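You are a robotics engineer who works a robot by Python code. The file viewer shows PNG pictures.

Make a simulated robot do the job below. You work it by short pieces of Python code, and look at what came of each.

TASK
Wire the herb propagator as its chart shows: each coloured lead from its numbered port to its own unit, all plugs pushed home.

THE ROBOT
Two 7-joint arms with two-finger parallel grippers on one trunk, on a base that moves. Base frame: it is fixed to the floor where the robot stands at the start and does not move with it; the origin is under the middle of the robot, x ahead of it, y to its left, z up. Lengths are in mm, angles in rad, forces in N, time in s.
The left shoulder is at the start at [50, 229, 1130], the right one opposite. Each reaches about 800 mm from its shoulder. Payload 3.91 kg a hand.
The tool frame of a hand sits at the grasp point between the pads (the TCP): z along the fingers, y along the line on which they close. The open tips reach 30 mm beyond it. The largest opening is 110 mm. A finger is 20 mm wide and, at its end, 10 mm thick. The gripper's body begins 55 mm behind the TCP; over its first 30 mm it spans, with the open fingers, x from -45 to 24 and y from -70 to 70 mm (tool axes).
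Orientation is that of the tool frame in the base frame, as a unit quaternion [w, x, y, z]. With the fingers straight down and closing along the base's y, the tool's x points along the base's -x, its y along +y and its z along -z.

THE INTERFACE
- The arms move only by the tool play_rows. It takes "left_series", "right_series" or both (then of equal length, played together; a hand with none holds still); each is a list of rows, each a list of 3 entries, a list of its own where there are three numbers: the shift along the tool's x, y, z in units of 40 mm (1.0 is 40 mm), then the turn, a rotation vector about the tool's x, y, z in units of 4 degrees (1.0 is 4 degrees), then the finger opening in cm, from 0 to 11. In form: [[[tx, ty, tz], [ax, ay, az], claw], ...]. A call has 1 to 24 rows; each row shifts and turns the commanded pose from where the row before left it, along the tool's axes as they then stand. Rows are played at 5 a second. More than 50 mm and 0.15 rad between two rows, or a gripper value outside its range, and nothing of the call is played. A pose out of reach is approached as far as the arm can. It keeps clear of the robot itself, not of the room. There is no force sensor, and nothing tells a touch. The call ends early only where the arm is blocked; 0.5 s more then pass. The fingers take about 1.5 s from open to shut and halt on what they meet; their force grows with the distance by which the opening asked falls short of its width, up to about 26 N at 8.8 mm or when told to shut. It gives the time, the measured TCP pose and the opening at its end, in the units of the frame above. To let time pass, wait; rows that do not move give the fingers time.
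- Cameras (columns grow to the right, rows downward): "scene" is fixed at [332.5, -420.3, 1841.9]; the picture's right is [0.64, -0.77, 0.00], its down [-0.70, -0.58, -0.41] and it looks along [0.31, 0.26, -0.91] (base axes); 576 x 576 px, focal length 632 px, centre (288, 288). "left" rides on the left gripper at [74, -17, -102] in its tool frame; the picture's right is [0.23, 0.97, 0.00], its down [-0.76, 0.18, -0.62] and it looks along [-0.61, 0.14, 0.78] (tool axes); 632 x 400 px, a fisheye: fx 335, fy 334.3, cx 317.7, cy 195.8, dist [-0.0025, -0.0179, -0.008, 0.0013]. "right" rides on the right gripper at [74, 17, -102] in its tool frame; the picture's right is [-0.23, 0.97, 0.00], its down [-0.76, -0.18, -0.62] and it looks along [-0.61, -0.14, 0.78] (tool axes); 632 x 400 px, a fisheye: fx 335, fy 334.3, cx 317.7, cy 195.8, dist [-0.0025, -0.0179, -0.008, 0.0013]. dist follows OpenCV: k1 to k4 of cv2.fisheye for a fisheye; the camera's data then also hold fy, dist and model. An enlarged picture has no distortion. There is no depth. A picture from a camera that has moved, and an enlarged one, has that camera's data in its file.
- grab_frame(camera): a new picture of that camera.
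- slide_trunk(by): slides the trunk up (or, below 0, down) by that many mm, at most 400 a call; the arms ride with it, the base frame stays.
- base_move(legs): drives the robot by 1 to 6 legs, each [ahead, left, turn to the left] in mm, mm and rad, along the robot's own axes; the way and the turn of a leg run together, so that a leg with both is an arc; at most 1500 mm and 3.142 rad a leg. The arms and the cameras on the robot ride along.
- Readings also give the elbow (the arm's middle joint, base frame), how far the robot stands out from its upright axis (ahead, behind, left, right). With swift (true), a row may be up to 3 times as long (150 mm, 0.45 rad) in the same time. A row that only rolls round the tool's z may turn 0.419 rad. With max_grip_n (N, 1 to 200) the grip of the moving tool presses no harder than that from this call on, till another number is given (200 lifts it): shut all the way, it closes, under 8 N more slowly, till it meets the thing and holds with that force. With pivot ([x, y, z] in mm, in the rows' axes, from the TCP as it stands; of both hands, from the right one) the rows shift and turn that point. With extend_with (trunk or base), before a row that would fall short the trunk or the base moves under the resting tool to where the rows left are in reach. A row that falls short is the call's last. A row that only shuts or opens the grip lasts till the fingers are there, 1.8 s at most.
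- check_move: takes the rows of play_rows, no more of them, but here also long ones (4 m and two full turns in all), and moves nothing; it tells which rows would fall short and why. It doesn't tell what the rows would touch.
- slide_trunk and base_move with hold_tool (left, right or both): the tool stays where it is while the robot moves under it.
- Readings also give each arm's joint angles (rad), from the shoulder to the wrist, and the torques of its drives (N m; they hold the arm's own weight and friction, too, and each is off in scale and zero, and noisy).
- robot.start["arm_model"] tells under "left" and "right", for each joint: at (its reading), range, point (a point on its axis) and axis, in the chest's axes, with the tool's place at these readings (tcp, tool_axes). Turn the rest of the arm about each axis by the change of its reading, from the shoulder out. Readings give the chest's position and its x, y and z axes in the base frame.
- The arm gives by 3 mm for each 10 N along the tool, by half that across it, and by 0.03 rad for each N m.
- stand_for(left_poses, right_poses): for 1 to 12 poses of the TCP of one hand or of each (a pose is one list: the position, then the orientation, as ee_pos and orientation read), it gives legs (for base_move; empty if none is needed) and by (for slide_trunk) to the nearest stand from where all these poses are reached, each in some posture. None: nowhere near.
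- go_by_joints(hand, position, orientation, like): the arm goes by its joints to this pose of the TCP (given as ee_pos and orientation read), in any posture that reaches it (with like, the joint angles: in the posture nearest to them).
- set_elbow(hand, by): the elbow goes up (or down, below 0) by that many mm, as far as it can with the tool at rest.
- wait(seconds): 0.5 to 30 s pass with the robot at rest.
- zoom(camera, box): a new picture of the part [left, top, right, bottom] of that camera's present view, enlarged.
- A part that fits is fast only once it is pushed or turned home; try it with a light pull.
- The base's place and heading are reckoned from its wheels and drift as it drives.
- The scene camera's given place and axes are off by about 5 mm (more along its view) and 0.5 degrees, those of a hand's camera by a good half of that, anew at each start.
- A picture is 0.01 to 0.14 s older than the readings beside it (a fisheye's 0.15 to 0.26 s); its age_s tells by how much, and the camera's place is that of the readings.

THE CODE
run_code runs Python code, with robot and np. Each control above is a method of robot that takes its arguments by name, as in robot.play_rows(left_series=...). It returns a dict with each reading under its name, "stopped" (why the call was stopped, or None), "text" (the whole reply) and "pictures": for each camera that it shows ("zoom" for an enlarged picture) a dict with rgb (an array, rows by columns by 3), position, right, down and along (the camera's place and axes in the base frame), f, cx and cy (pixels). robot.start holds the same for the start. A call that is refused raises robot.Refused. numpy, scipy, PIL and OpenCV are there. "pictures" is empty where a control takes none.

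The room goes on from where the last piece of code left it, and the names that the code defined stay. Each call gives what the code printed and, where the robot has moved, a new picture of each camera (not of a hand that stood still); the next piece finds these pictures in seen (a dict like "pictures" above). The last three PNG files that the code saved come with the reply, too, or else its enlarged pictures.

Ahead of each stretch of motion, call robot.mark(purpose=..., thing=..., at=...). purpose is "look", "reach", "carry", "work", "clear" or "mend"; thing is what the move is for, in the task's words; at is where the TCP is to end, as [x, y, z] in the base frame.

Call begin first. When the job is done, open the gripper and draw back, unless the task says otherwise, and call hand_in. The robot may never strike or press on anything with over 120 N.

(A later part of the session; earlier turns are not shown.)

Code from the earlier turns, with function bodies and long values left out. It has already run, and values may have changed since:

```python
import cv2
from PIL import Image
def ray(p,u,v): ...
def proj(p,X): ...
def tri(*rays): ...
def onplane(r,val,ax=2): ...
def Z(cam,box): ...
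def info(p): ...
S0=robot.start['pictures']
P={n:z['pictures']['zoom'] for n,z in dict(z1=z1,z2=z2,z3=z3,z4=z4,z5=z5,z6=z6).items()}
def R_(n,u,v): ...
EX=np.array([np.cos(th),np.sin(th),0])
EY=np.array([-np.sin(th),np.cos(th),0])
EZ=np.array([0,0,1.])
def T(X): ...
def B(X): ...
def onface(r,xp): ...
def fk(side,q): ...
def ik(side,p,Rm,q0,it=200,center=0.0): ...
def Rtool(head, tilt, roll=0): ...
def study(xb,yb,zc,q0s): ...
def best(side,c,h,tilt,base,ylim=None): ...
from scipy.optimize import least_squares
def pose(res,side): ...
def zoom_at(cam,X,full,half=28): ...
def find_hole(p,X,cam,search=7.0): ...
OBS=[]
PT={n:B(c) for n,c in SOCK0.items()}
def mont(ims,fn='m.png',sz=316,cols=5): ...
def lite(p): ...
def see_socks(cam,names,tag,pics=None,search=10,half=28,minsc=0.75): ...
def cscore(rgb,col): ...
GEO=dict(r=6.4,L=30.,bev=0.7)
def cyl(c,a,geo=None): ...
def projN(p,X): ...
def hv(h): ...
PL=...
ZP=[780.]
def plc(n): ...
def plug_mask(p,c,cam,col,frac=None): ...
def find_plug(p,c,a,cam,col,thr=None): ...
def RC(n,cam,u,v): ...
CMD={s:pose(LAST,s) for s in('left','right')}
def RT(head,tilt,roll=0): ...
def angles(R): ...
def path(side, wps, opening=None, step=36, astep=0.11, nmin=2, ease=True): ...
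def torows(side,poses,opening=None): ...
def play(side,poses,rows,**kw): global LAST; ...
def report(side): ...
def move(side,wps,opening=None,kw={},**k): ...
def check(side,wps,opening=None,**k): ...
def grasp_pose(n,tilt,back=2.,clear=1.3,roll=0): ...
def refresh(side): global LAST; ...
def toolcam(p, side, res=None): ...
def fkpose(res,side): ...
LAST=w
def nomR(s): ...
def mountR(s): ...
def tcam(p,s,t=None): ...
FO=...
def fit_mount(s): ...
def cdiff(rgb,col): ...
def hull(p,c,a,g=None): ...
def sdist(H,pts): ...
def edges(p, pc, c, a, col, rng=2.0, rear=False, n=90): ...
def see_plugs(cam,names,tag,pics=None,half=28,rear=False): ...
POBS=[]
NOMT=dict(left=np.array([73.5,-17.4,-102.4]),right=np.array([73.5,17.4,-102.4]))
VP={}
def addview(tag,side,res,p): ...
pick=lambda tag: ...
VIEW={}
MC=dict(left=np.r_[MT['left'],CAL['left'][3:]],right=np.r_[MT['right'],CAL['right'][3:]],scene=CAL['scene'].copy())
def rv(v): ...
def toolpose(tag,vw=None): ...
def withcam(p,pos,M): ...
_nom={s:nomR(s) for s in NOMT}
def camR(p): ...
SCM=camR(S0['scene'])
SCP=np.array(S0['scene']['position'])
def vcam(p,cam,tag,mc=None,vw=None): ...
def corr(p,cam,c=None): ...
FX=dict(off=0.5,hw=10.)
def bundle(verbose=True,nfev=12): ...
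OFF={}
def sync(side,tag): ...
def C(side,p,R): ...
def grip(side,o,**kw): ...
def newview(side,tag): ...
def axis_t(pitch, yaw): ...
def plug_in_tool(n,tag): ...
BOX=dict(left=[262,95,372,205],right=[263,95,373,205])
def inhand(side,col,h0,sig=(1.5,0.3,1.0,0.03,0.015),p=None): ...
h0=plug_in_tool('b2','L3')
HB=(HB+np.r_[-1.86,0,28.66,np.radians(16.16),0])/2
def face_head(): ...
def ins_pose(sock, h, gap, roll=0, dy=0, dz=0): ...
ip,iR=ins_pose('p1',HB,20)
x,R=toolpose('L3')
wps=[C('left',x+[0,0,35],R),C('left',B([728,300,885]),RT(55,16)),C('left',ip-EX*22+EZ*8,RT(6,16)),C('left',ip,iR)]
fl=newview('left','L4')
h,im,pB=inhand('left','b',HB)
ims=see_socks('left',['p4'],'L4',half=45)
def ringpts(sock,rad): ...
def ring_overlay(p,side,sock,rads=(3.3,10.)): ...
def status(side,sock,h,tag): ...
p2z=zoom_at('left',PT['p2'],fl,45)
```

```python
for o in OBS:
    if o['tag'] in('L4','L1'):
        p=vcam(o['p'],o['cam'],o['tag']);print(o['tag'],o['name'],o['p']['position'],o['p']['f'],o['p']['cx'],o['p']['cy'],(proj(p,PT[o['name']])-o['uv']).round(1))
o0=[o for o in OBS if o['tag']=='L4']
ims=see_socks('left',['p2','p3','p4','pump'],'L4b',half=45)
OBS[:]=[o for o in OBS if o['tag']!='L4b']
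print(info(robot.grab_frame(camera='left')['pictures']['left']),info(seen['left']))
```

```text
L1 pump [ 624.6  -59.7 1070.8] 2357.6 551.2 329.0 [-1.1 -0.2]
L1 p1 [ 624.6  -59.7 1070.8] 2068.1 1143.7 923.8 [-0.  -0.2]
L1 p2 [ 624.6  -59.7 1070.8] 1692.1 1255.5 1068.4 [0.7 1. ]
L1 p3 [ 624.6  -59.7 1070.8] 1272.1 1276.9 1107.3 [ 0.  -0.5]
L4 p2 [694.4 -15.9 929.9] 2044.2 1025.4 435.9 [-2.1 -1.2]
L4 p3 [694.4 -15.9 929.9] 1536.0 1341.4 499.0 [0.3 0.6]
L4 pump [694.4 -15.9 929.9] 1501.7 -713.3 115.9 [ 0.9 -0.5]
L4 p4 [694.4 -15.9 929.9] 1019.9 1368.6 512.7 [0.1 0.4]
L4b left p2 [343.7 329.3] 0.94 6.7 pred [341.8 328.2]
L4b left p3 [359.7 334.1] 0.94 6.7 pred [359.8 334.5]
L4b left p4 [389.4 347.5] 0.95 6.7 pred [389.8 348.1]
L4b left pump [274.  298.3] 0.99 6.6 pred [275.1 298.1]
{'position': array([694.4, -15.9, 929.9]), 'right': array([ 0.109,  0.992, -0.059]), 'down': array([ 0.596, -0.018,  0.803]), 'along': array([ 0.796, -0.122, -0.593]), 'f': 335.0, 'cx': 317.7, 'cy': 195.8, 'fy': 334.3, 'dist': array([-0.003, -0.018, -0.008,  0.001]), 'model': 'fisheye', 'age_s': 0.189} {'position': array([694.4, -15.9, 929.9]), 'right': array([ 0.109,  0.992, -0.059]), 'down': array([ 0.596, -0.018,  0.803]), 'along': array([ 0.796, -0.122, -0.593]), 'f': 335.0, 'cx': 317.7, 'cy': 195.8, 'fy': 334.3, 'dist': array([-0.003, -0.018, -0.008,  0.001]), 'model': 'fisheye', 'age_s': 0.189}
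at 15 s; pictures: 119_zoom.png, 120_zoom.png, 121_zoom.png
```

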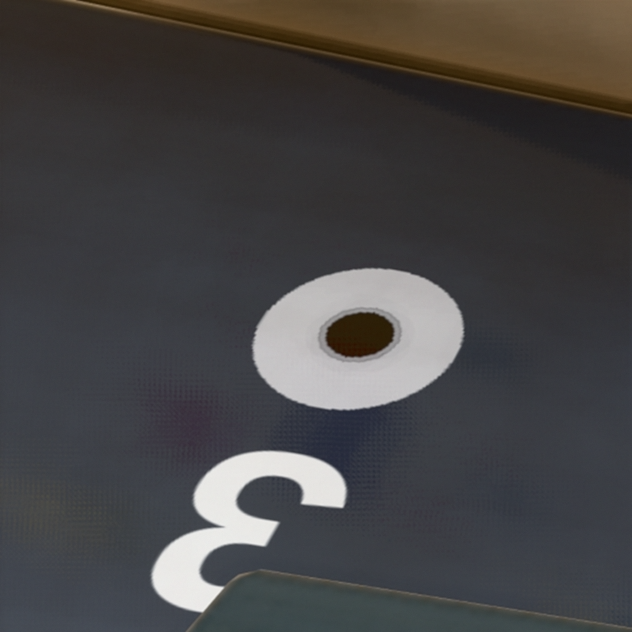

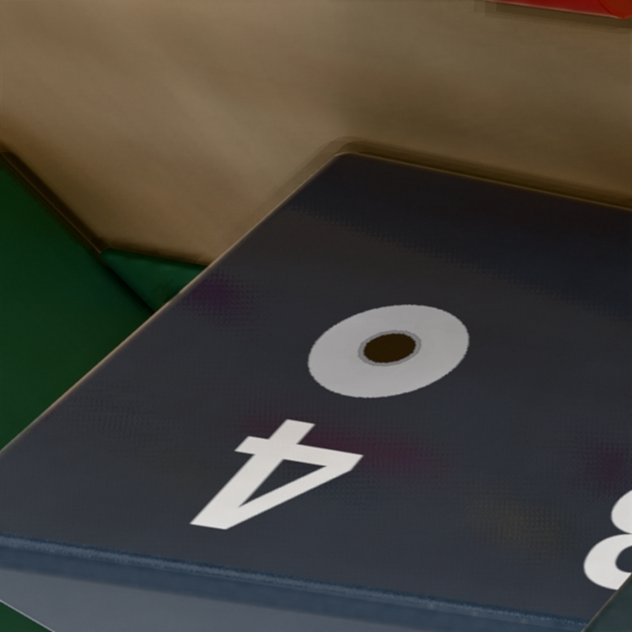

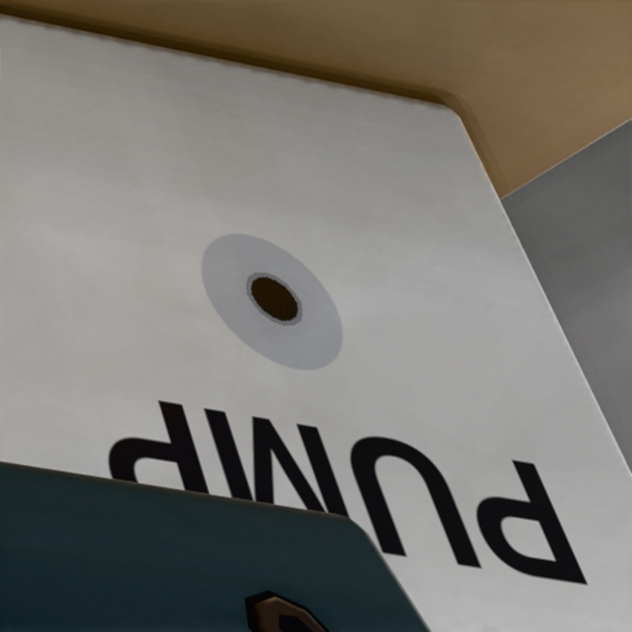

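```python
for c in MC:MC[c]=np.r_[MC[c][:6],0,0,0,0]
def intr(p,m):
    q=dict(p);q['f']=p['f']*(1+m[6]);q['fy']=p.get('fy',p['f'])*(1+m[6]+m[9]);q['cx']=p['cx']+m[7]*p['f'];q['cy']=p['cy']+m[8]*p['f'];return q
def projN(p,X):
    c=(X-p['position'])@camR(p);return np.c_[p['cx']+p['f']*c[:,0]/c[:,2],p['cy']+p.get('fy',p['f'])*c[:,1]/c[:,2]]
def proj(p,X):
    d=np.array(X,float)-p['position']
    c=np.array([d@p['right'],d@p['down'],d@p['along']])
    if p.get('model')=='fisheye':
        r=np.hypot(c[0],c[1]); th=np.arctan2(r,c[2]); k=p['dist']
        td=th*(1+k[0]*th**2+k[1]*th**4+k[2]*th**6+k[3]*th**8)
        return np.array([p['cx']+p['f']*td*c[0]/r,p['cy']+p.get('fy',p['f'])*td*c[1]/r])
    return np.array([p['cx']+p['f']*c[0]/c[2],p['cy']+p.get('fy',p['f'])*c[1]/c[2]])
def vcam(p,cam,tag,mc=None,vw=None):
    m=MC[cam] if mc is None else mc;p=intr(p,m)
    if cam=='scene':return withcam(p,SCP+SCM@m[:3],SCM@rv(m[3:6]))
    if tag is None:return withcam(p,m[:3],_nom[cam]@rv(m[3:6]))
    x,R=toolpose(tag,vw);return withcam(p,x+R@m[:3],R@_nom[cam]@rv(m[3:6]))
SIG=dict(f=0.02,c=0.01,a=1e-5,vt=0.7,vr=0.0012)
def bundle(verbose=True,nfev=12):
    tags=list(VP);sn=list(PT);pn=list(PL);cams=['left','right','scene']
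    blocks=[('c',c,MC[c]) for c in cams]+[('s',n,PT[n]) for n in sn]+[('p',n,PL[n]) for n in pn]+[('g','g',np.array([ZP[0],GEO['r'],GEO['L'],GEO['bev']])),('f','f',np.array([FX['off'],FX['hw']]))]+[('v',t,VIEW[t]) for t in tags]
    idx={};i=0
    for k,n,v in blocks:idx[k,n]=np.arange(i,i+len(v));i+=len(v)
    x0=np.concatenate([v for _,_,v in blocks]).astype(float);terms=[]
    def cam_(o,x):return vcam(o['p'],o['cam'],o['tag'],x[idx['c',o['cam']]],None if o['cam']=='scene' else x[idx['v',o['tag']]])
    def deps(o):return [('c',o['cam'])]+([] if o['cam']=='scene' else [('v',o['tag'])])
    for o in OBS:
        def f(x,o=o):
            p=cam_(o,x);X=x[idx['s',o['name']]];d=np.linalg.norm(X-p['position']);return (proj(p,X)-o['uv'])/p['f']*d/(0.08+d*2e-4)/o.get('sig',1)
        terms.append((f,deps(o)+[('s',o['name'])],o['tag']+o['name']))
    for o in POBS:
        def f(x,o=o):
            p=cam_(o,x);q=x[idx['p',o['name']]];g=x[idx['g','g']];c=np.r_[q[:2],g[0]];d=np.linalg.norm(c-p['position'])
            return sdist(hull(p,c,hv(q[2]),dict(r=g[1],L=g[2],bev=g[3])),o['E'])/p['f']*d/(0.3+d*6e-4)
        terms.append((f,deps(o)+[('p',o['name']),('g','g')],o['tag']+o['name']))
    for s in('left','right'):
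        def f(x,s=s):
            of,hw=x[idx['f','f']]
            return np.concatenate([(proj(vcam(P[n],s,None,x[idx['c',s]]),[xx*hw/10,sg*(op/2+of),30])-uv)/P[n]['f']*150/0.3 for n,xx,sg,op,uv in FO[s]])
        terms.append((f,[('c',s),('f','f')],'finger'+s))
    def pri(k,n,mu,sg):terms.append((lambda x:(x[idx[k,n]]-mu)/sg,[(k,n)],None))
    si=[SIG['f'],SIG['c'],SIG['c'],SIG['a']]
    for s in('left','right'):pri('c',s,np.r_[NOMT[s],[0]*7],np.r_[[3]*3,[0.005]*3,si])
    pri('c','scene',0,np.r_[[10]*3,[.015]*3,si]);pri('g','g',np.array([782,6.4,28,0.7]),np.array([20,.5,1,.3]));pri('f','f',np.array([.5,10]),.5)
    for t in tags:pri('v',t,0,np.r_[[SIG['vt']]*3,[SIG['vr']]*3])
    for n in pn:pri('p',n,PL[n].copy(),np.array([100,100,3]))
    terms.append((lambda x:(lambda z:(z-z.mean())/0.5)(np.array([x[idx['s',n]][2] for n in sn])),[('s',n) for n in sn],None))
    if SIG.get('hub'):
        hb=['p1','p2','p3','p4']
        terms.append((lambda x:np.diff(np.array([x[idx['s',n]] for n in hb]),2,axis=0).ravel()/SIG['hub'],[('s',n) for n in hb],None))
    x=x0.copy();eps=np.full(len(x),1e-3)
    for (k,n),ii in idx.items():
        if k in'cv':eps[ii[3:]]=1e-5
        if k=='p':eps[ii[2]]=1e-4
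    for it in range(nfev):
        H=np.zeros((len(x),len(x)));b=np.zeros(len(x));cost=0
        for f,dp,nm in terms:
            e=np.atleast_1d(f(x));ii=np.concatenate([idx[d] for d in dp]);J=np.zeros((len(e),len(ii)))
            for j,a in enumerate(ii):
                y=x.copy();y[a]+=eps[a];J[:,j]=(f(y)-e)/eps[a]
            wt=1/np.sqrt(1+e**2/4) if nm else np.ones(len(e));H[np.ix_(ii,ii)]+=J.T@(J*wt[:,None]);b[ii]+=J.T@(e*wt);cost+=(e**2*wt).sum()
        dx=-np.linalg.solve(H,b);x+=dx
        if np.abs(dx/eps).max()<15:break
    for c in cams:MC[c]=x[idx['c',c]]
    for n in sn:PT[n]=x[idx['s',n]]
    for n in pn:PL[n]=x[idx['p',n]]
    g=x[idx['g','g']];ZP[0]=g[0];GEO.update(r=g[1],L=g[2],bev=g[3]);FX.update(off=x[idx['f','f']][0],hw=x[idx['f','f']][1])
    for t in tags:VIEW[t]=x[idx['v',t]]
    print('cost',round(cost,1),'it',it,'big:',[(nm,round(float(np.sqrt((f(x)**2).mean())),1)) for f,_,nm in terms if nm and np.sqrt((f(x)**2).mean())>1])
    if verbose:
        for c in cams:print(c,MC[c][:3].round(2),np.degrees(MC[c][3:6]).round(2),(MC[c][6:]*100).round(2))
        print({n:T(PT[n]).round(1).tolist() for n in sn});print({n:T(np.r_[PL[n][:2],ZP[0]]).round(1).tolist()+[round(float(np.degrees(PL[n][2])+18),1)] for n in pn})
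        print({k:round(float(v),2) for k,v in {**GEO,**FX}.items()})
    for t in tags[-4 if verbose else -1:]:print(t,VIEW[t][:3].round(2),(VIEW[t][3:]*1000).round(1))
bundle()
```

```text
cost 115.5 it 6 big: [('L4p2', 1.2)]
left [  79.01  -16.69 -107.69] [-0.26 -0.07 -0.03] [0.31 0.45 0.3  0.  ]
right [  76.56   18.44 -105.57] [-0.09  0.04 -0.17] [-0.14 -0.02  0.17  0.  ]
scene [-5.64  1.58  0.79] [-0.16 -0.04  0.49] [ 0.71 -0.42 -0.35  0.  ]
{'pump': [808.1, 358.3, 824.4], 'p1': [807.0, 213.4, 823.8], 'p2': [806.8, 163.3, 823.5], 'p3': [805.9, 113.1, 823.8], 'p4': [805.1, 62.8, 824.0], 'heat': [803.2, -152.0, 824.1], 'light': [801.5, -381.8, 823.7]}
{'b1': [679.7, 365.5, 785.2, 102.1], 'b2': [719.6, 374.2, 785.2, 102.0], 'r1': [717.1, 79.3, 785.2, 96.4], 'r2': [756.2, 83.6, 785.2, 96.4], 'y1': [669.7, -204.2, 785.2, -76.7], 'y2': [707.7, -195.1, 785.2, -76.9]}
{'r': 6.42, 'L': 27.38, 'bev': 0.21, 'off': 0.78, 'hw': 9.94}
L1 [ 0.46  0.26 -0.17] [ 0.7 -0.1 -1.3]
L2 [-0.74 -0.84  0.39] [ 0.3  0.8 -0.7]
L3 [ 0.55 -0.21 -0.81] [-0.4 -0.7  0.5]
L4 [-0.45  0.9   0.63] [-1.3  0.4  3.2]
at 15 s; pictures: none, as the robot has not moved
```

```python
SIG.update(f=1e-5,c=1e-5,vt=3,vr=0.01);bundle()
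for o in OBS:
    p=vcam(o['p'],o['cam'],o['tag']);X=PT[o['name']];print(o['tag'],o['name'],((proj(p,X)-o['uv'])/p['f']*np.linalg.norm(X-p['position'])).round(2),end='; ')
```

```text
cost 76.5 it 6 big: []
left [  77.5   -17.21 -105.94] [-0.01 -0.07  0.04] [-0.  0.  0.  0.]
right [  76.23   18.43 -105.13] [ 0.03  0.03 -0.22] [-0. -0.  0. -0.]
scene [-4.87  0.24  7.95] [-0.42  0.14  0.49] [ 0. -0.  0. -0.]
{'pump': [808.2, 359.7, 822.8], 'p1': [807.2, 214.4, 822.7], 'p2': [806.7, 164.1, 822.8], 'p3': [806.2, 114.0, 822.8], 'p4': [805.9, 63.8, 822.7], 'heat': [804.0, -151.7, 822.7], 'light': [802.2, -382.4, 822.6]}
{'b1': [679.7, 366.4, 784.3, 102.1], 'b2': [719.6, 375.1, 784.3, 102.0], 'r1': [717.2, 80.1, 784.3, 96.4], 'r2': [756.3, 84.5, 784.3, 96.5], 'y1': [669.8, -204.2, 784.3, -76.7], 'y2': [707.9, -195.1, 784.3, -76.9]}
{'r': 6.42, 'L': 27.44, 'bev': 0.21, 'off': 0.49, 'hw': 9.85}
L1 [ 0.76  0.79 -0.43] [-0.2 -1.4 -2.5]
L2 [-0.51 -0.72  0.33] [ 0.7  0.2 -3.7]
L3 [ 0.66 -0.33 -0.88] [ 1.7 -1.4 -0.4]
L4 [-1.29  0.9   0.47] [ 1.5 -0.3 12.4]
s pump [-0.02 -0.01]; s p1 [ 0.07 -0.03]; s p2 [0.07 0.04]; s p3 [0.02 0.05]; s p4 [0.07 0.02]; s heat [-0.05  0.  ]; s light [-0.09 -0.07]; L0 p1 [ 0.06 -0.01]; L0 p2 [-0.01  0.02]; L0 p3 [ 0.03 -0.02]; L0 p4 [0.01 0.02]; L0 heat [-0.   -0.02]; L0 light [-0.02  0.05]; R0 heat [0.   0.03]; R0 light [-0.04 -0.02]; R0 p4 [-0.   -0.03]; L1 pump [ 0.03 -0.03]; L1 p1 [-0.02 -0.02]; L1 p2 [0.02 0.03]; L1 p3 [-0.01 -0.01]; L2 pump [-0.01 -0.  ]; L3 pump [-0. -0.]; L4 p2 [-0.02 -0.02]; L4 p3 [0.01 0.01]; L4 pump [0.01 0.  ]; L4 p4 [0. 0.];
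at 15 s; pictures: none, as the robot has not moved
```

```python
SIG.update(vt=1.2,vr=0.007,hub=0.15);bundle(False);sync('left','L4')
HB=(HB+h)/2
status('left','p1',HB,'L4')
ip,iR=ins_pose('p1',HB,11.5)
robot.mark(purpose='carry',thing='blue lead plug to port 1',at=ip.tolist())
move('left',[C('left',ip,iR)],nmin=2)
fl=newview('left','L5');VIEW['L5']=VIEW['L4'].copy()
ims=see_socks('left',['p2','p3','p4','pump'],'L5',half=45)
bundle(False);sync('left','L5')
h,im,pB=inhand('left','b',HB)
status('left','p1',HB,'L5');status('left','p1',h,'L5')
P['h2']=zoom_at('left',PT['p1'],fl,45)
mont([im,ring_overlay(P['h2'],'left','p1',(3.3,10.2))],sz=632)
```

```text
cost 82.5 it 3 big: []
L4 [-1.12  0.67  0.64] [ 1.2 -0.2 11.2]
shoulder gap 21.64  side 2.51 up -0.79 | pin tip side 2.58 up -0.79 | yaw 0.46 pitch -0.03
left t 16.2 tcp [772.8 214.9 850.1] ang [-1.19 15.87 -0.12] err [-0.74  1.06 -0.29] [-0.12 -0.4  -0.  ] open 11.8
   q [1.386, 1.016, -1.621, 1.522, 1.339, -1.121, 0.546] elbow [ 457.  341. 1097.] tau [11.75, 0.24, 6.01, 0.36, -0.24, 0.36, 0.04] chest [ 228.6 -137.4 1131.9]
L5 left p2 [344.  342.3] 0.93 6.6 pred [344.8 333.6]
L5 left p3 [360.4 351.9] 0.93 6.6 pred [363.4 342.3]
L5 left p4 [389.2 360.4] 0.93 6.6 pred [390.8 351.5]
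L5 left pump [303.7 301.4] 0.99 6.8 pred [278.8 302.5]
cost 83.0 it 9 big: []
L5 [ 0.19  0.23 -0.67] [ 0.9  0.4 -1.3]
in hand [-1.76  0.14 29.02] [14.5   0.53] n 62 med 0.69 tip [-23.06   0.34  34.53]
shoulder gap 10.48  side 0.32 up -0.60 | pin tip side 0.22 up -0.55 | yaw -0.63 pitch 0.36
shoulder gap 10.53  side 0.46 up -0.45 | pin tip side 0.42 up -0.25 | yaw -0.27 pitch 1.26
at 16 s; pictures: scene, left, m.png
```

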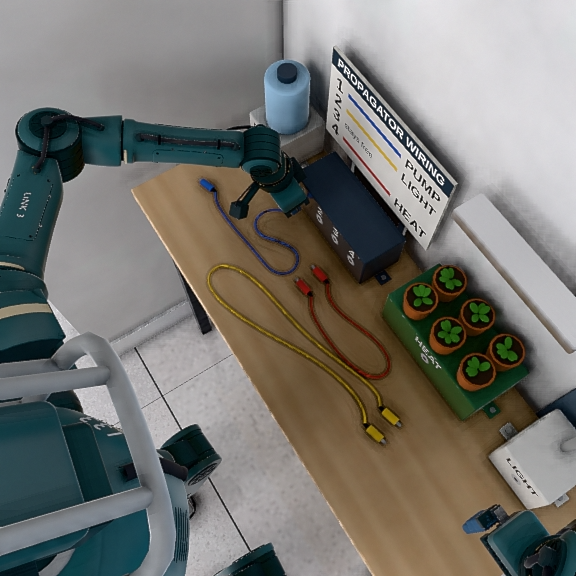

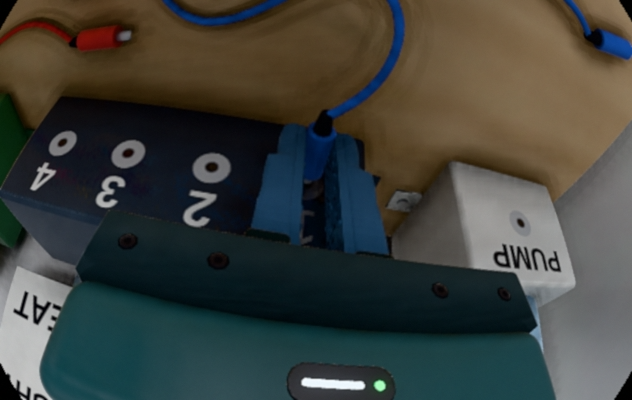

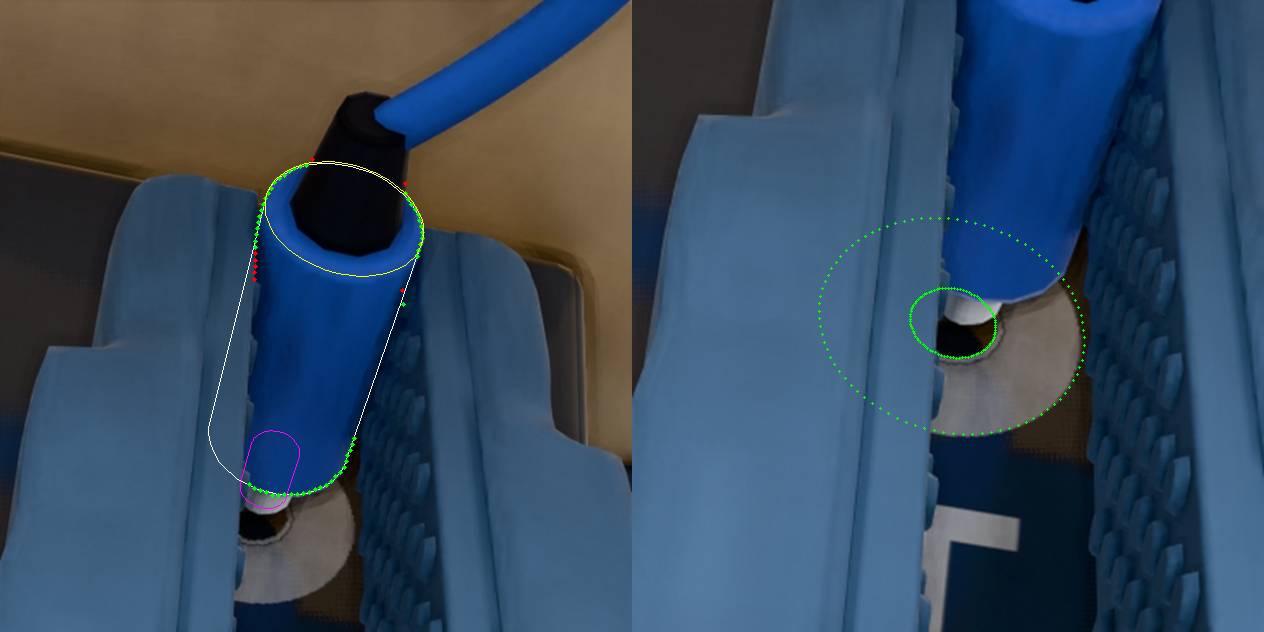

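```python
def force(side,res,ref):
    # rough force of the hand on the world, table axes, from the change of joint torques
    q=res[side+'_joint angles'];x,R,pts,axs=fk(side,q);x=x+R[:,2]*28;Cc=np.array(res['chest axes']).T
    J=np.cross(axs,x-pts)/1000;dt=np.array(res[side+'_joint torques'])-np.array(ref[side+'_joint torques']);w=1/np.array([.5,.6,.3,.3,.1,.1,.05])
    return T(Cc@np.linalg.lstsq(J*w[:,None],dt*w,rcond=None)[0]).round(1)
def look(side,tag,socks,sock,col,h0,half=45):
    fl=newview(side,tag);see_socks(side,socks,tag,half=half);bundle(False,nfev=5);sync(side,tag)
    h,im,p=inhand(side,col,h0);st=status(side,sock,h,tag)
    z=zoom_at(side,PT[sock],fl,45);mont([im,ring_overlay(z,side,sock,(3.3,10.2))],sz=632);return h
REF=LAST
ip,iR=ins_pose('p1',HB,-2.5)
robot.mark(purpose='work',thing='blue lead plug into port 1',at=ip.tolist())
move('left',[C('left',ip,iR)],step=4,ease=False)
print('force',force('left',LAST,REF))
h=look('left','L6',['p2','p3','p4','pump'],'p1','b',HB)
```

```text
left t 17.5 tcp [783.7 212.6 850.9] ang [-0.57 14.45 -0.08] err [-3.02 -0.59 -0.24] [ 0.19  0.62 -0.02] open 11.8
   q [1.389, 0.97, -1.613, 1.45, 1.363, -1.148, 0.525] elbow [ 466.  337. 1095.] tau [14.91, -0.85, 7.44, -1.15, -0.8, 1.92, -0.04] chest [ 226.7 -136.5 1132. ]
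force [ 8.3 -0.4 -0.6]
L6 left p2 [331.9 351.2] 0.91 6.5 pred [341.3 336.9]
L6 left p3 [361.6 360.2] 0.92 6.5 pred [365.  348.3]
L6 left p4 [393.4 364. ] 0.92 6.6 pred [393.9 356. ]
L6 left pump [252.8 313.2] 0.99 6.5 pred [273.6 308.2]
cost 85.8 it 4 big: []
L6 [-1.35  0.98  0.17] [2.6 0.5 1.8]
in hand [-1.77  0.17 29.1 ] [15.1   0.53] n 61 med 0.68 tip [-23.01   0.38  34.83]
shoulder gap 1.95  side 0.01 up -0.85 | pin tip side 0.11 up -0.96 | yaw 0.66 pitch -0.74
at 17 s; pictures: scene, left, m.png
```

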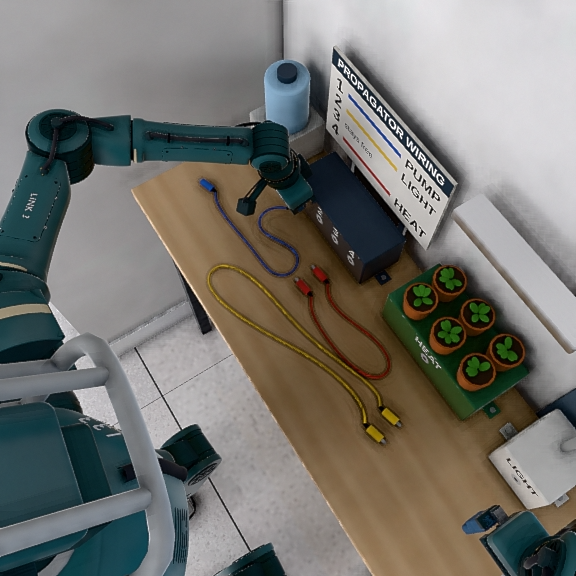

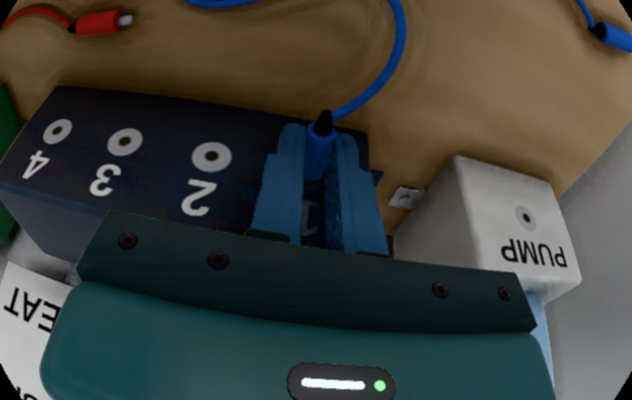

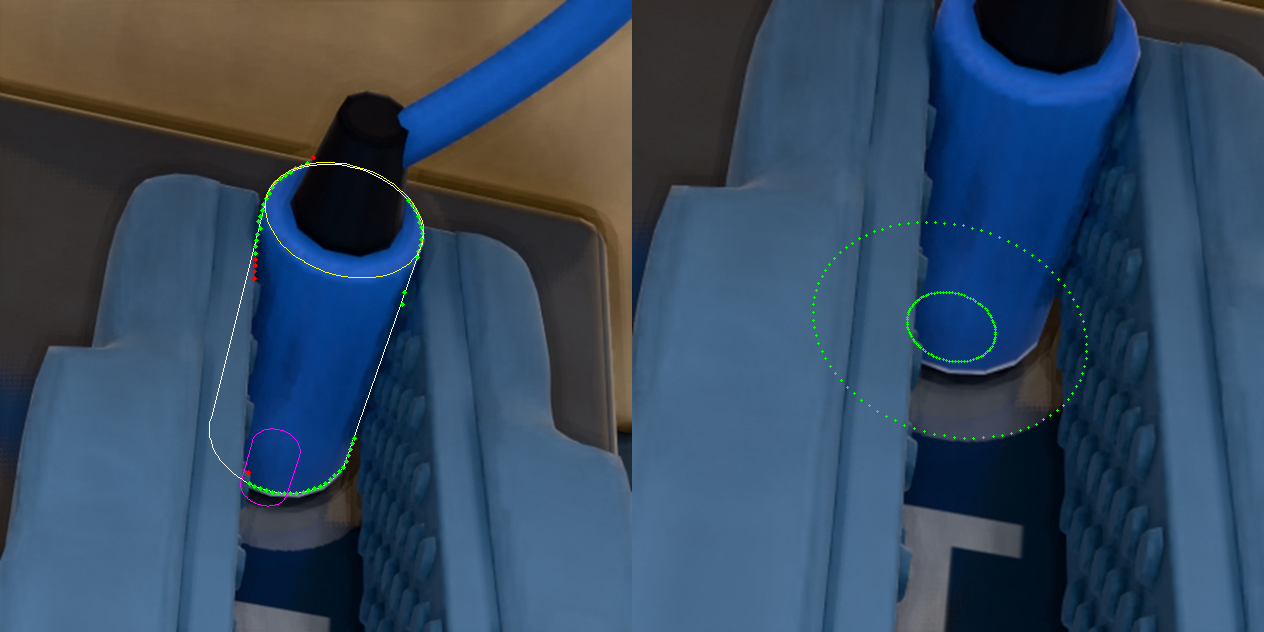

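```python
def nudge(side,h,fwd=0,left=0,up=0,dpitch=0,dyaw=0):
    # shift the commanded pose; turns are about the plug's front
    p,R=CMD[side];n=hv(np.radians(face_head()-18));l=np.cross(EZ,n);pt=h[:3]+axis_t(*h[3:])*GEO['L']/2
    R2=rv(-l*np.radians(dpitch)+EZ*np.radians(dyaw))@R
    return p+R@pt-R2@pt+n*fwd+l*left+EZ*up,R2
tp=nudge('left',HB,fwd=6,up=0.5,dpitch=1.2)
robot.mark(purpose='work',thing='blue lead plug into port 1',at=tp[0].tolist())
move('left',[tp],step=3,ease=False)
print('force',force('left',LAST,REF))
h=look('left','L7',['p2','p3','p4','pump'],'p1','b',HB)
```

```text
left t 18.2 tcp [784.9 213.7 850.9] ang [-0.61 14.95 -0.23] err [-7.24  0.59 -0.25] [ 0.27  1.33 -0.06] open 11.8
   q [1.384, 0.969, -1.609, 1.445, 1.36, -1.138, 0.524] elbow [ 466.  337. 1095.] tau [17.48, -1.46, 9.44, -2.56, -1.68, 3.69, 0.02] chest [ 226.9 -136.8 1131.9]
force [18.2 -0.3 -1.6]
L7 left p2 [330.6 338. ] 0.93 6.6 pred [340.3 336.5]
L7 left p3 [354.7 348.7] 0.94 6.6 pred [365.3 347.8]
L7 left p4 [387.2 357.2] 0.94 6.7 pred [395.8 356.5]
L7 left pump [277.7 307.9] 0.99 6.7 pred [275.2 307.3]
cost 86.7 it 3 big: []
L7 [ 0.59  0.29 -0.63] [ 0.6 -0.2 -0.9]
in hand [-1.72  0.15 29.03] [15.31  0.42] n 63 med 0.73 tip [-22.94   0.31  34.84]
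shoulder gap -1.27  side 0.04 up -0.96 | pin tip side 0.10 up -1.02 | yaw 0.33 pitch -0.35
at 18 s; pictures: scene, m.png
```

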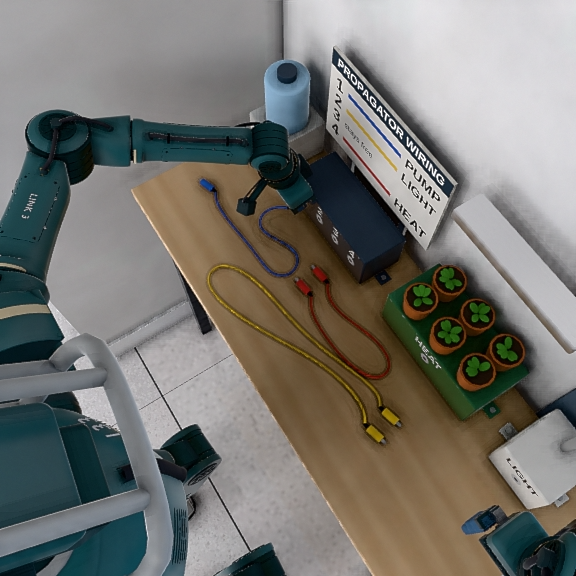

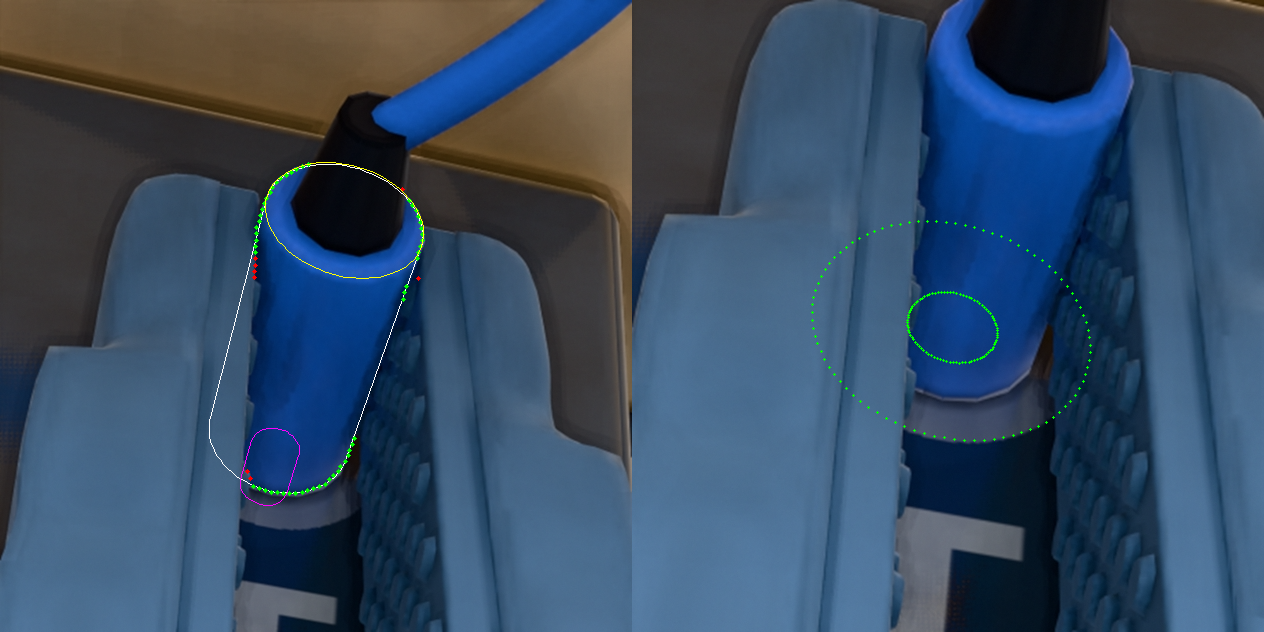

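```python
tp=nudge('left',HB,fwd=-9.0,up=-0.3,dpitch=-1.4)
robot.mark(purpose='work',thing='blue lead plug in port 1, light pull',at=tp[0].tolist())
move('left',[tp],step=4,ease=False)
print('force',force('left',LAST,REF))
h=look('left','L8',['p2','p3','p4','pump'],'p1','b',HB)
```

```text
left t 19.2 tcp [784.9 213.7 850.9] ang [-0.57 15.01  0.12] err [ 1.09  0.52 -0.52] [ 0.15 -0.17 -0.01] open 11.8
   q [1.384, 0.976, -1.607, 1.461, 1.351, -1.141, 0.532] elbow [ 463.  335. 1099.] tau [14.28, 0.48, 6.24, 0.66, -0.01, 0.34, 0.03] chest [ 228.1 -136.6 1131.2]
force [-1.6 -0.5  3.4]
L8 left p2 [343.6 332.9] 0.93 6.6 pred [342.7 333.1]
L8 left p3 [367.9 346.8] 0.93 6.6 pred [367.5 347. ]
L8 left p4 [399.  356.6] 0.93 6.6 pred [398.1 356.8]
L8 left pump [285.5 311.3] 0.99 6.7 pred [275.3 309.5]
cost 87.4 it 3 big: []
L8 [ 0.47 -0.18 -0.4 ] [-2.6  0.7 -2.9]
in hand [-1.7   0.14 29.  ] [15.39  0.34] n 63 med 0.75 tip [-22.91   0.27  34.83]
shoulder gap -1.22  side 0.01 up -0.92 | pin tip side 0.04 up -0.98 | yaw 0.17 pitch -0.35
at 19 s; pictures: scene, m.png
```

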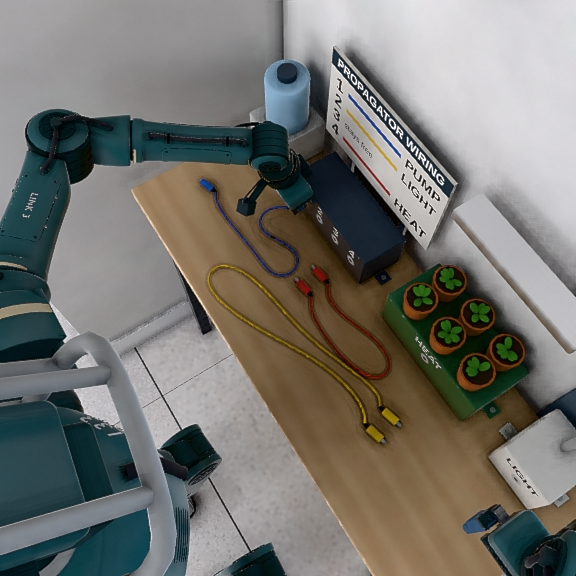

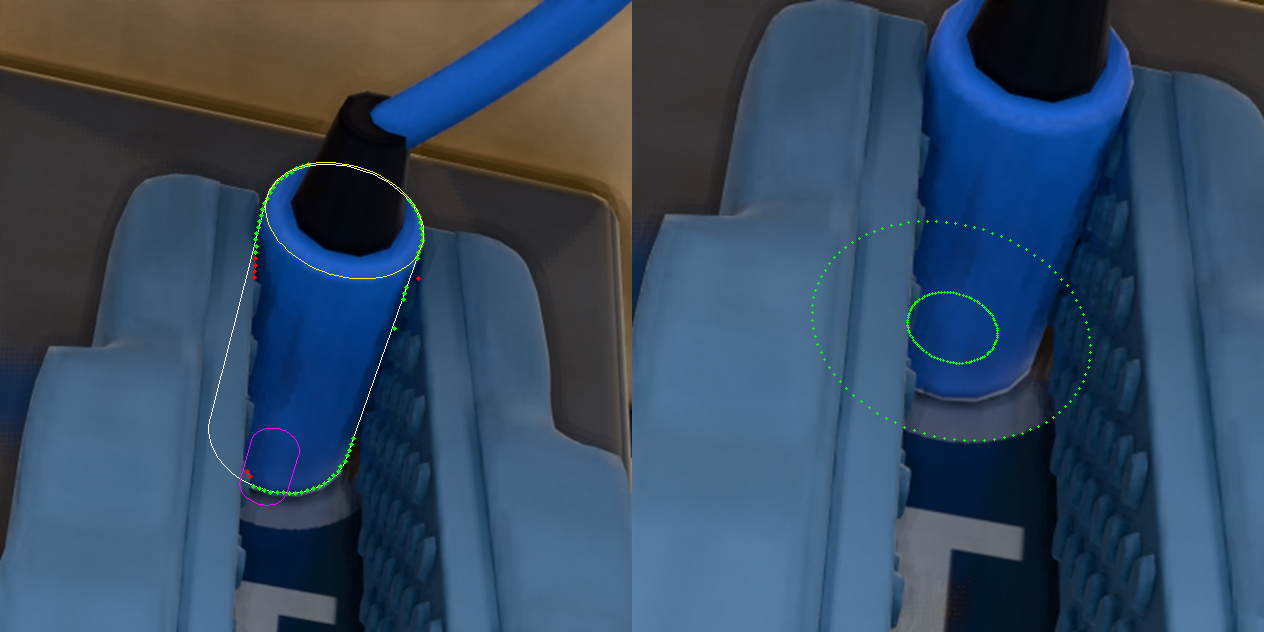

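```python
tp=nudge('left',HB,fwd=-2.3,dpitch=-0.3)
move('left',[tp],nmin=1,ease=False)
print('force',force('left',LAST,REF))
h=look('left','L9',['p2','p3','p4','pump'],'p1','b',HB)
print(seen['scene']['age_s'])
```

```text
left t 19.6 tcp [785.  213.7 851. ] ang [-0.46 14.68 -0.06] err [ 3.34  0.53 -0.54] [-0.02 -0.08  0.09] open 11.8
   q [1.386, 0.974, -1.606, 1.457, 1.356, -1.147, 0.529] elbow [ 463.  335. 1099.] tau [12.94, 0.85, 6.15, 1.09, 0.67, -0.55, -0.03] chest [ 228.5 -136.6 1131.2]
force [-7.3 -1.   5.6]
L9 left p2 [336.1 332.6] 0.93 6.6 pred [343.1 334.2]
L9 left p3 [359.5 346.7] 0.94 6.6 pred [366.6 346.7]
L9 left p4 [390.6 356.4] 0.94 6.7 pred [396.4 355.7]
L9 left pump [276.5 304.4] 0.99 6.7 pred [273.5 308.3]
cost 88.0 it 2 big: []
L9 [ 0.58  0.21 -0.26] [ 1.4 -0.7 -2.4]
in hand [-1.74  0.16 29.08] [15.24  0.34] n 61 med 0.74 tip [-22.96   0.29  34.86]
shoulder gap -1.27  side 0.07 up -0.96 | pin tip side 0.11 up -1.04 | yaw 0.23 pitch -0.51
0.051
at 20 s; pictures: scene, m.png
```

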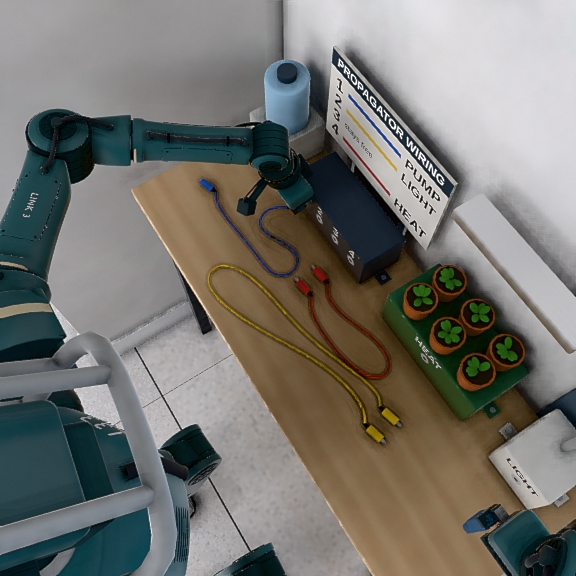

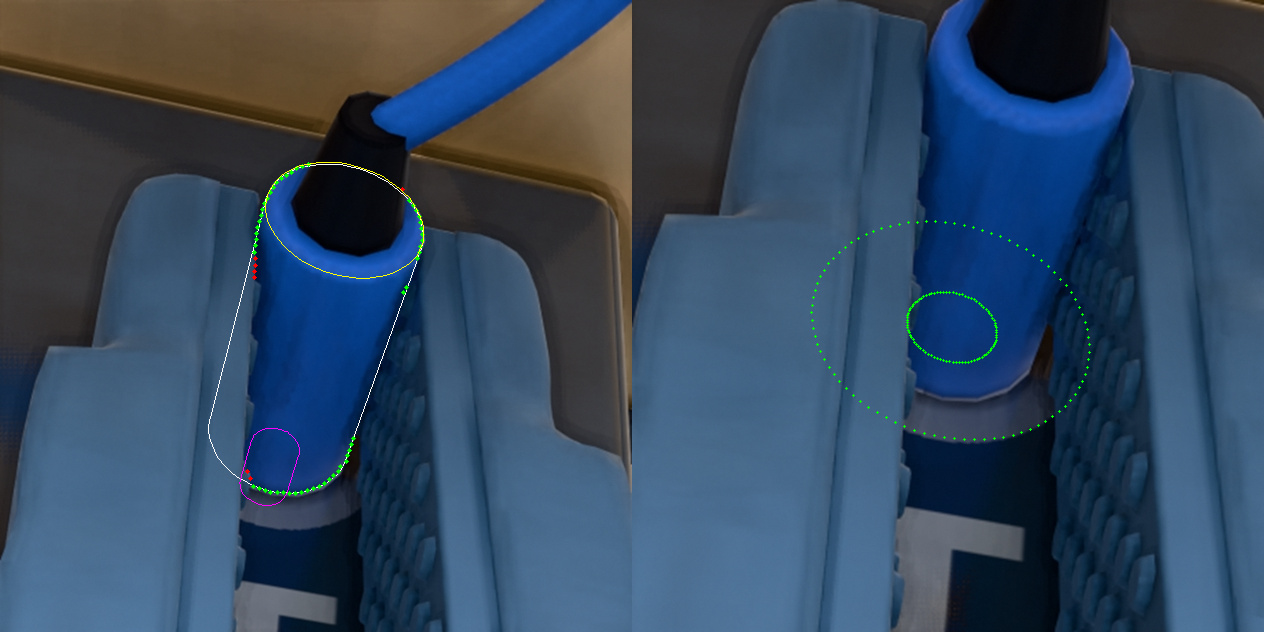

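```python
def on_y(r_,yp):
    o,d=r_;return o+d*(yp-o@EY)/(d@EY)
pc=corr(P['z3'],'scene');yb=T(PT['pump'])[1]
print('cap',T(on_y(ray(pc,385,80),yb)),'top front',T(on_y(ray(pc,386,100),yb)))
Xb=on_y(ray(pc,386,100),yb);print('radius',np.linalg.norm(onplane(ray(pc,304,100),Xb[2])-Xb))
def replug(old,new,uvfull=None,head=None):
    PL[new]=PL[old].copy()
    if uvfull is not None:PL[new][:2]=onplane(ray(corr(S0['scene'],'scene'),*uvfull),ZP[0])[:2]
    if head is not None:PL[new][2]=np.radians(head-18)
replug('b1','b1n',(207,184),108)
def scene_plug(names,tag,rear=True):
    return see_plugs('scene',names,tag,half=35,rear=rear)
ims=scene_plug(['b1n'],'s2')
ims+=see_plugs('left',['b1n'],'L9',half=35,rear=True)
mont(ims,sz=500)
```

```text
cap [863.174 358.688 987.656] top front [863.72  358.688 973.811]
radius 39.569200305793686
s2 b1n [679.7 362.  785.3] 106.4 82
L9 b1n [679.2 362.9 785.3] 106.5 82
at 20 s; pictures: m.png
```

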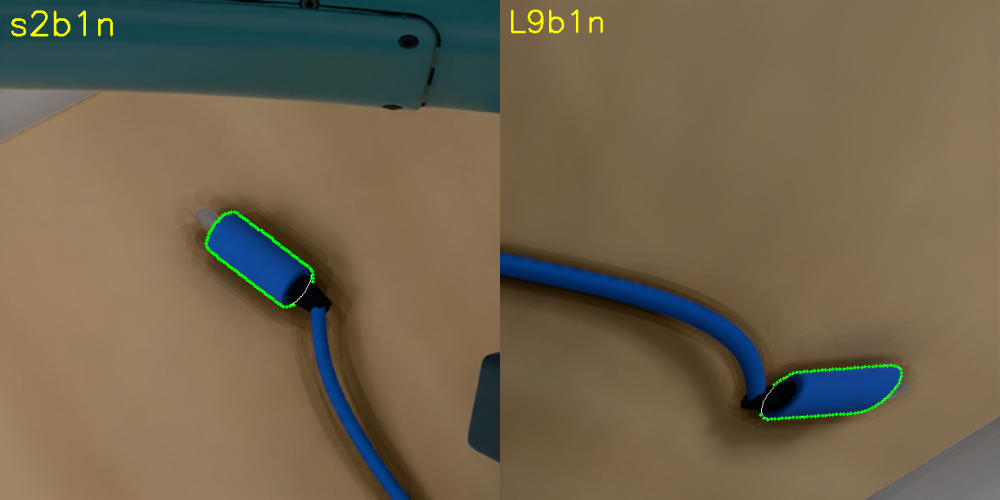

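```python
bundle();sync('left','L9')
def release(side,h,fwd=2.5,o=32):
    tp=nudge(side,h,fwd=fwd);rows=torows(side,[tp,tp,tp]);
    for i,rw in enumerate(rows):rw[2]=o/10
    return play(side,[tp],rows)
robot.mark(purpose='clear',thing='blue lead plug in port 1',at=CMD['left'][0].tolist())
release('left',HB)
gp,gR=grasp_pose('b1n',17,clear=1.0)
x,R=CMD['left'];OFF['left']=(np.zeros(3),np.eye(3))
robot.mark(purpose='reach',thing='second blue lead plug',at=gp.tolist())
wps=[(x-R[:,2]*35,R),(B([725,290,895]),RT(55,16)),(gp-gR[:,2]*40,gR)]
move('left',wps)
fl=newview('left','L10')
ims=see_plugs('left',['b1n'],'L10',half=50,rear=True)+see_socks('left',['pump'],'L10',half=50)
bundle(False);sync('left','L10')
P['c1']=zoom_at('scene',PT['p1']-EX*15,S0['scene'],35)
mont(ims+[P['c1']['rgb']],sz=500)
x,R=toolpose('L10');gp,gR=grasp_pose('b1n',17,clear=1.0);print(T(gp),angles(gR),R.T@(gp-x))
```

```text
cost 102.6 it 4 big: []
left [  78.08  -17.09 -106.37] [-0.1  -0.14  0.02] [-0.  0.  0.  0.]
right [  76.45   18.43 -105.49] [ 0.03  0.05 -0.21] [-0. -0. -0. -0.]
scene [-8.27  1.25  9.23] [-0.37  0.32  0.47] [ 0.  0.  0. -0.]
{'pump': [808.0, 358.6, 824.0], 'p1': [806.9, 213.5, 823.9], 'p2': [806.4, 163.4, 824.0], 'p3': [805.9, 113.4, 824.0], 'p4': [805.4, 63.3, 824.0], 'heat': [803.4, -151.8, 824.0], 'light': [801.4, -382.0, 823.9]}
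{'b1': [679.8, 365.2, 785.5, 102.1], 'b2': [719.6, 373.9, 785.5, 102.0], 'r1': [717.0, 79.6, 785.5, 96.4], 'r2': [756.1, 83.9, 785.5, 96.4], 'y1': [669.5, -204.1, 785.5, -76.8], 'y2': [707.6, -195.0, 785.5, -76.9], 'b1n': [679.8, 361.5, 785.5, 106.4]}
{'r': 6.43, 'L': 27.37, 'bev': 0.17, 'off': 0.63, 'hw': 9.9}
L6 [-1.57  0.93  0.36] [2.5 0.6 2.1]
L7 [ 0.48  0.3  -0.55] [ 0.6 -0.1 -0.7]
L8 [ 0.42 -0.19 -0.38] [-3.   0.9 -3.1]
L9 [ 0.47  0.32 -0.41] [-1.1 -6.7 -3. ]
left t 20.2 tcp [783.4 214.1 851.4] ang [-0.44 14.77  0.07] err [-0.74  0.88 -0.14] [ 0.08 -0.21  0.11] open 31.6
   q [1.384, 0.972, -1.606, 1.456, 1.356, -1.147, 0.532] elbow [ 466.  337. 1096.] tau [12.59, 0.67, 5.66, -0.55, -0.04, 0.29, -0.06] chest [ 227.7 -136.8 1131.3]
left t 24.7 tcp [686.8 340.5 851. ] ang [106.59  16.91  -0.12] err [ 0.84 -0.14  1.09] [-0.09 -0.12  0.19] open 31.6
   q [1.374, 1.159, -1.611, 1.491, 1.271, -1.522, 2.238] elbow [ 419.  373. 1100.] tau [11.16, 1.5, 5.52, 0.33, -0.29, -0.01, -0.01] chest [ 227.5 -136.9 1128.1]
L10 b1n [677.8 362.6 785.5] 106.7 80
L10 left pump [421.  388.1] 0.98 6.8 pred [411.5 379.4]
cost 105.5 it 11 big: []
L10 [ 0.88 -0.3  -0.85] [-3.  -2.8 -2.9]
[682.386 351.748 811.944] [106.433  17.     -0.   ] [-1.258  1.438 40.197]
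at 25 s; pictures: scene, left, m.png
```

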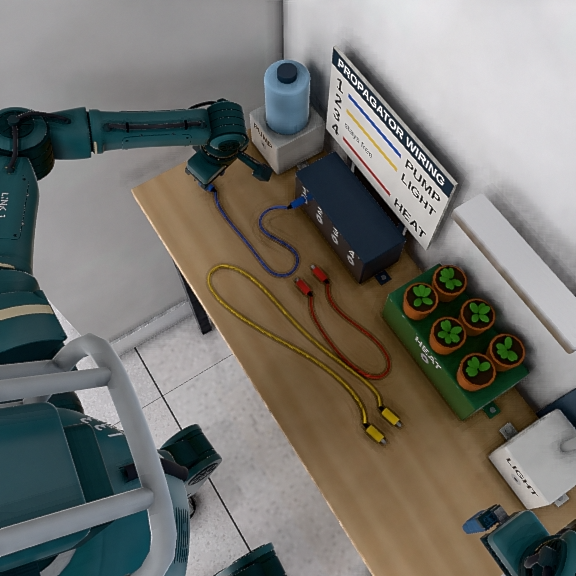

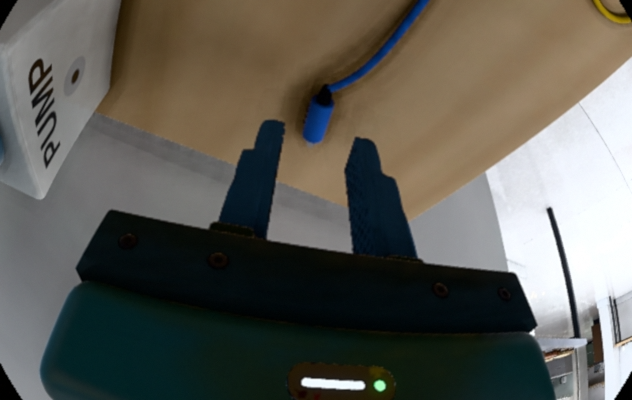

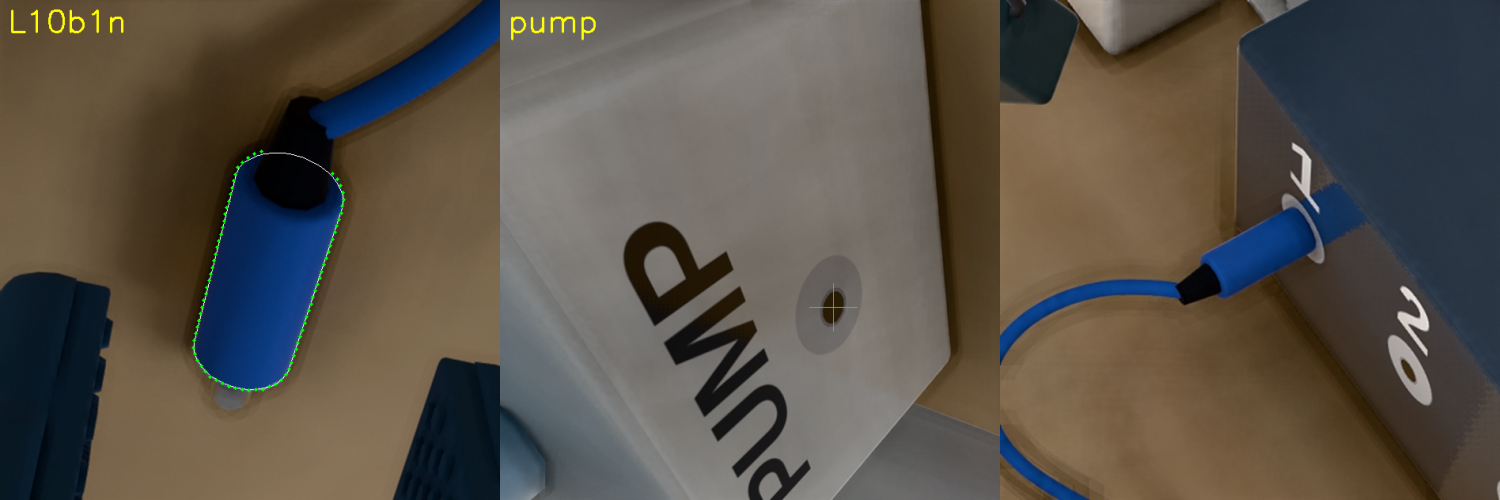

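```python
robot.mark(purpose='reach',thing='second blue lead plug',at=gp.tolist())
move('left',[C('left',gp,gR)],step=22)
grip('left',0)
fl=newview('left','L11')
ims=see_socks('left',['pump'],'L11',half=50)
bundle(False,nfev=4);sync('left','L11')
h0=plug_in_tool('b1n','L11');print(h0[:3],np.degrees(h0[3:]));h0[1]=0.1;h0[4]=0.003
h,im,pA=inhand('left','b',h0)
mont(ims+[im],sz=632)
```

```text
left t 25.8 tcp [681.  354.3 813.3] ang [106.47  17.31   0.15] err [-0.2   1.72  1.53] [ 0.05 -0.15  0.05] open 31.6
   q [1.306, 1.145, -1.648, 1.429, 1.253, -1.419, 2.22] elbow [ 423.  366. 1092.] tau [10.43, 2.53, 5.35, -0.45, -0.28, 0.01, 0.01] chest [ 229.4 -135.8 1131.2]
left t 26.5 tcp [680.9 354.4 813.3] ang [106.47  17.31   0.15] err [-0.23  1.81  1.53] [ 0.05 -0.15  0.05] open 11.6
   q [1.304, 1.145, -1.646, 1.429, 1.253, -1.419, 2.22] elbow [ 423.  366. 1092.] tau [11.18, 2.05, 5.47, -0.32, -0.24, -0.14, -0.04] chest [ 229.3 -135.7 1131.2]
L11 left pump [230.6 356.7] 0.97 6.8 pred [231.  343.5]
cost 106.6 it 3 big: []
L11 [-0.03 -0.6  -0.69] [ 1.   2.9 -2.5]
[ 0.059 -0.898 28.415] [17.36   0.177]
in hand [-0.47  0.09 28.33] [16.83  0.39] n 70 med 0.63 tip [-21.53   0.24  34.7 ]
at 27 s; pictures: scene, left, m.png
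```

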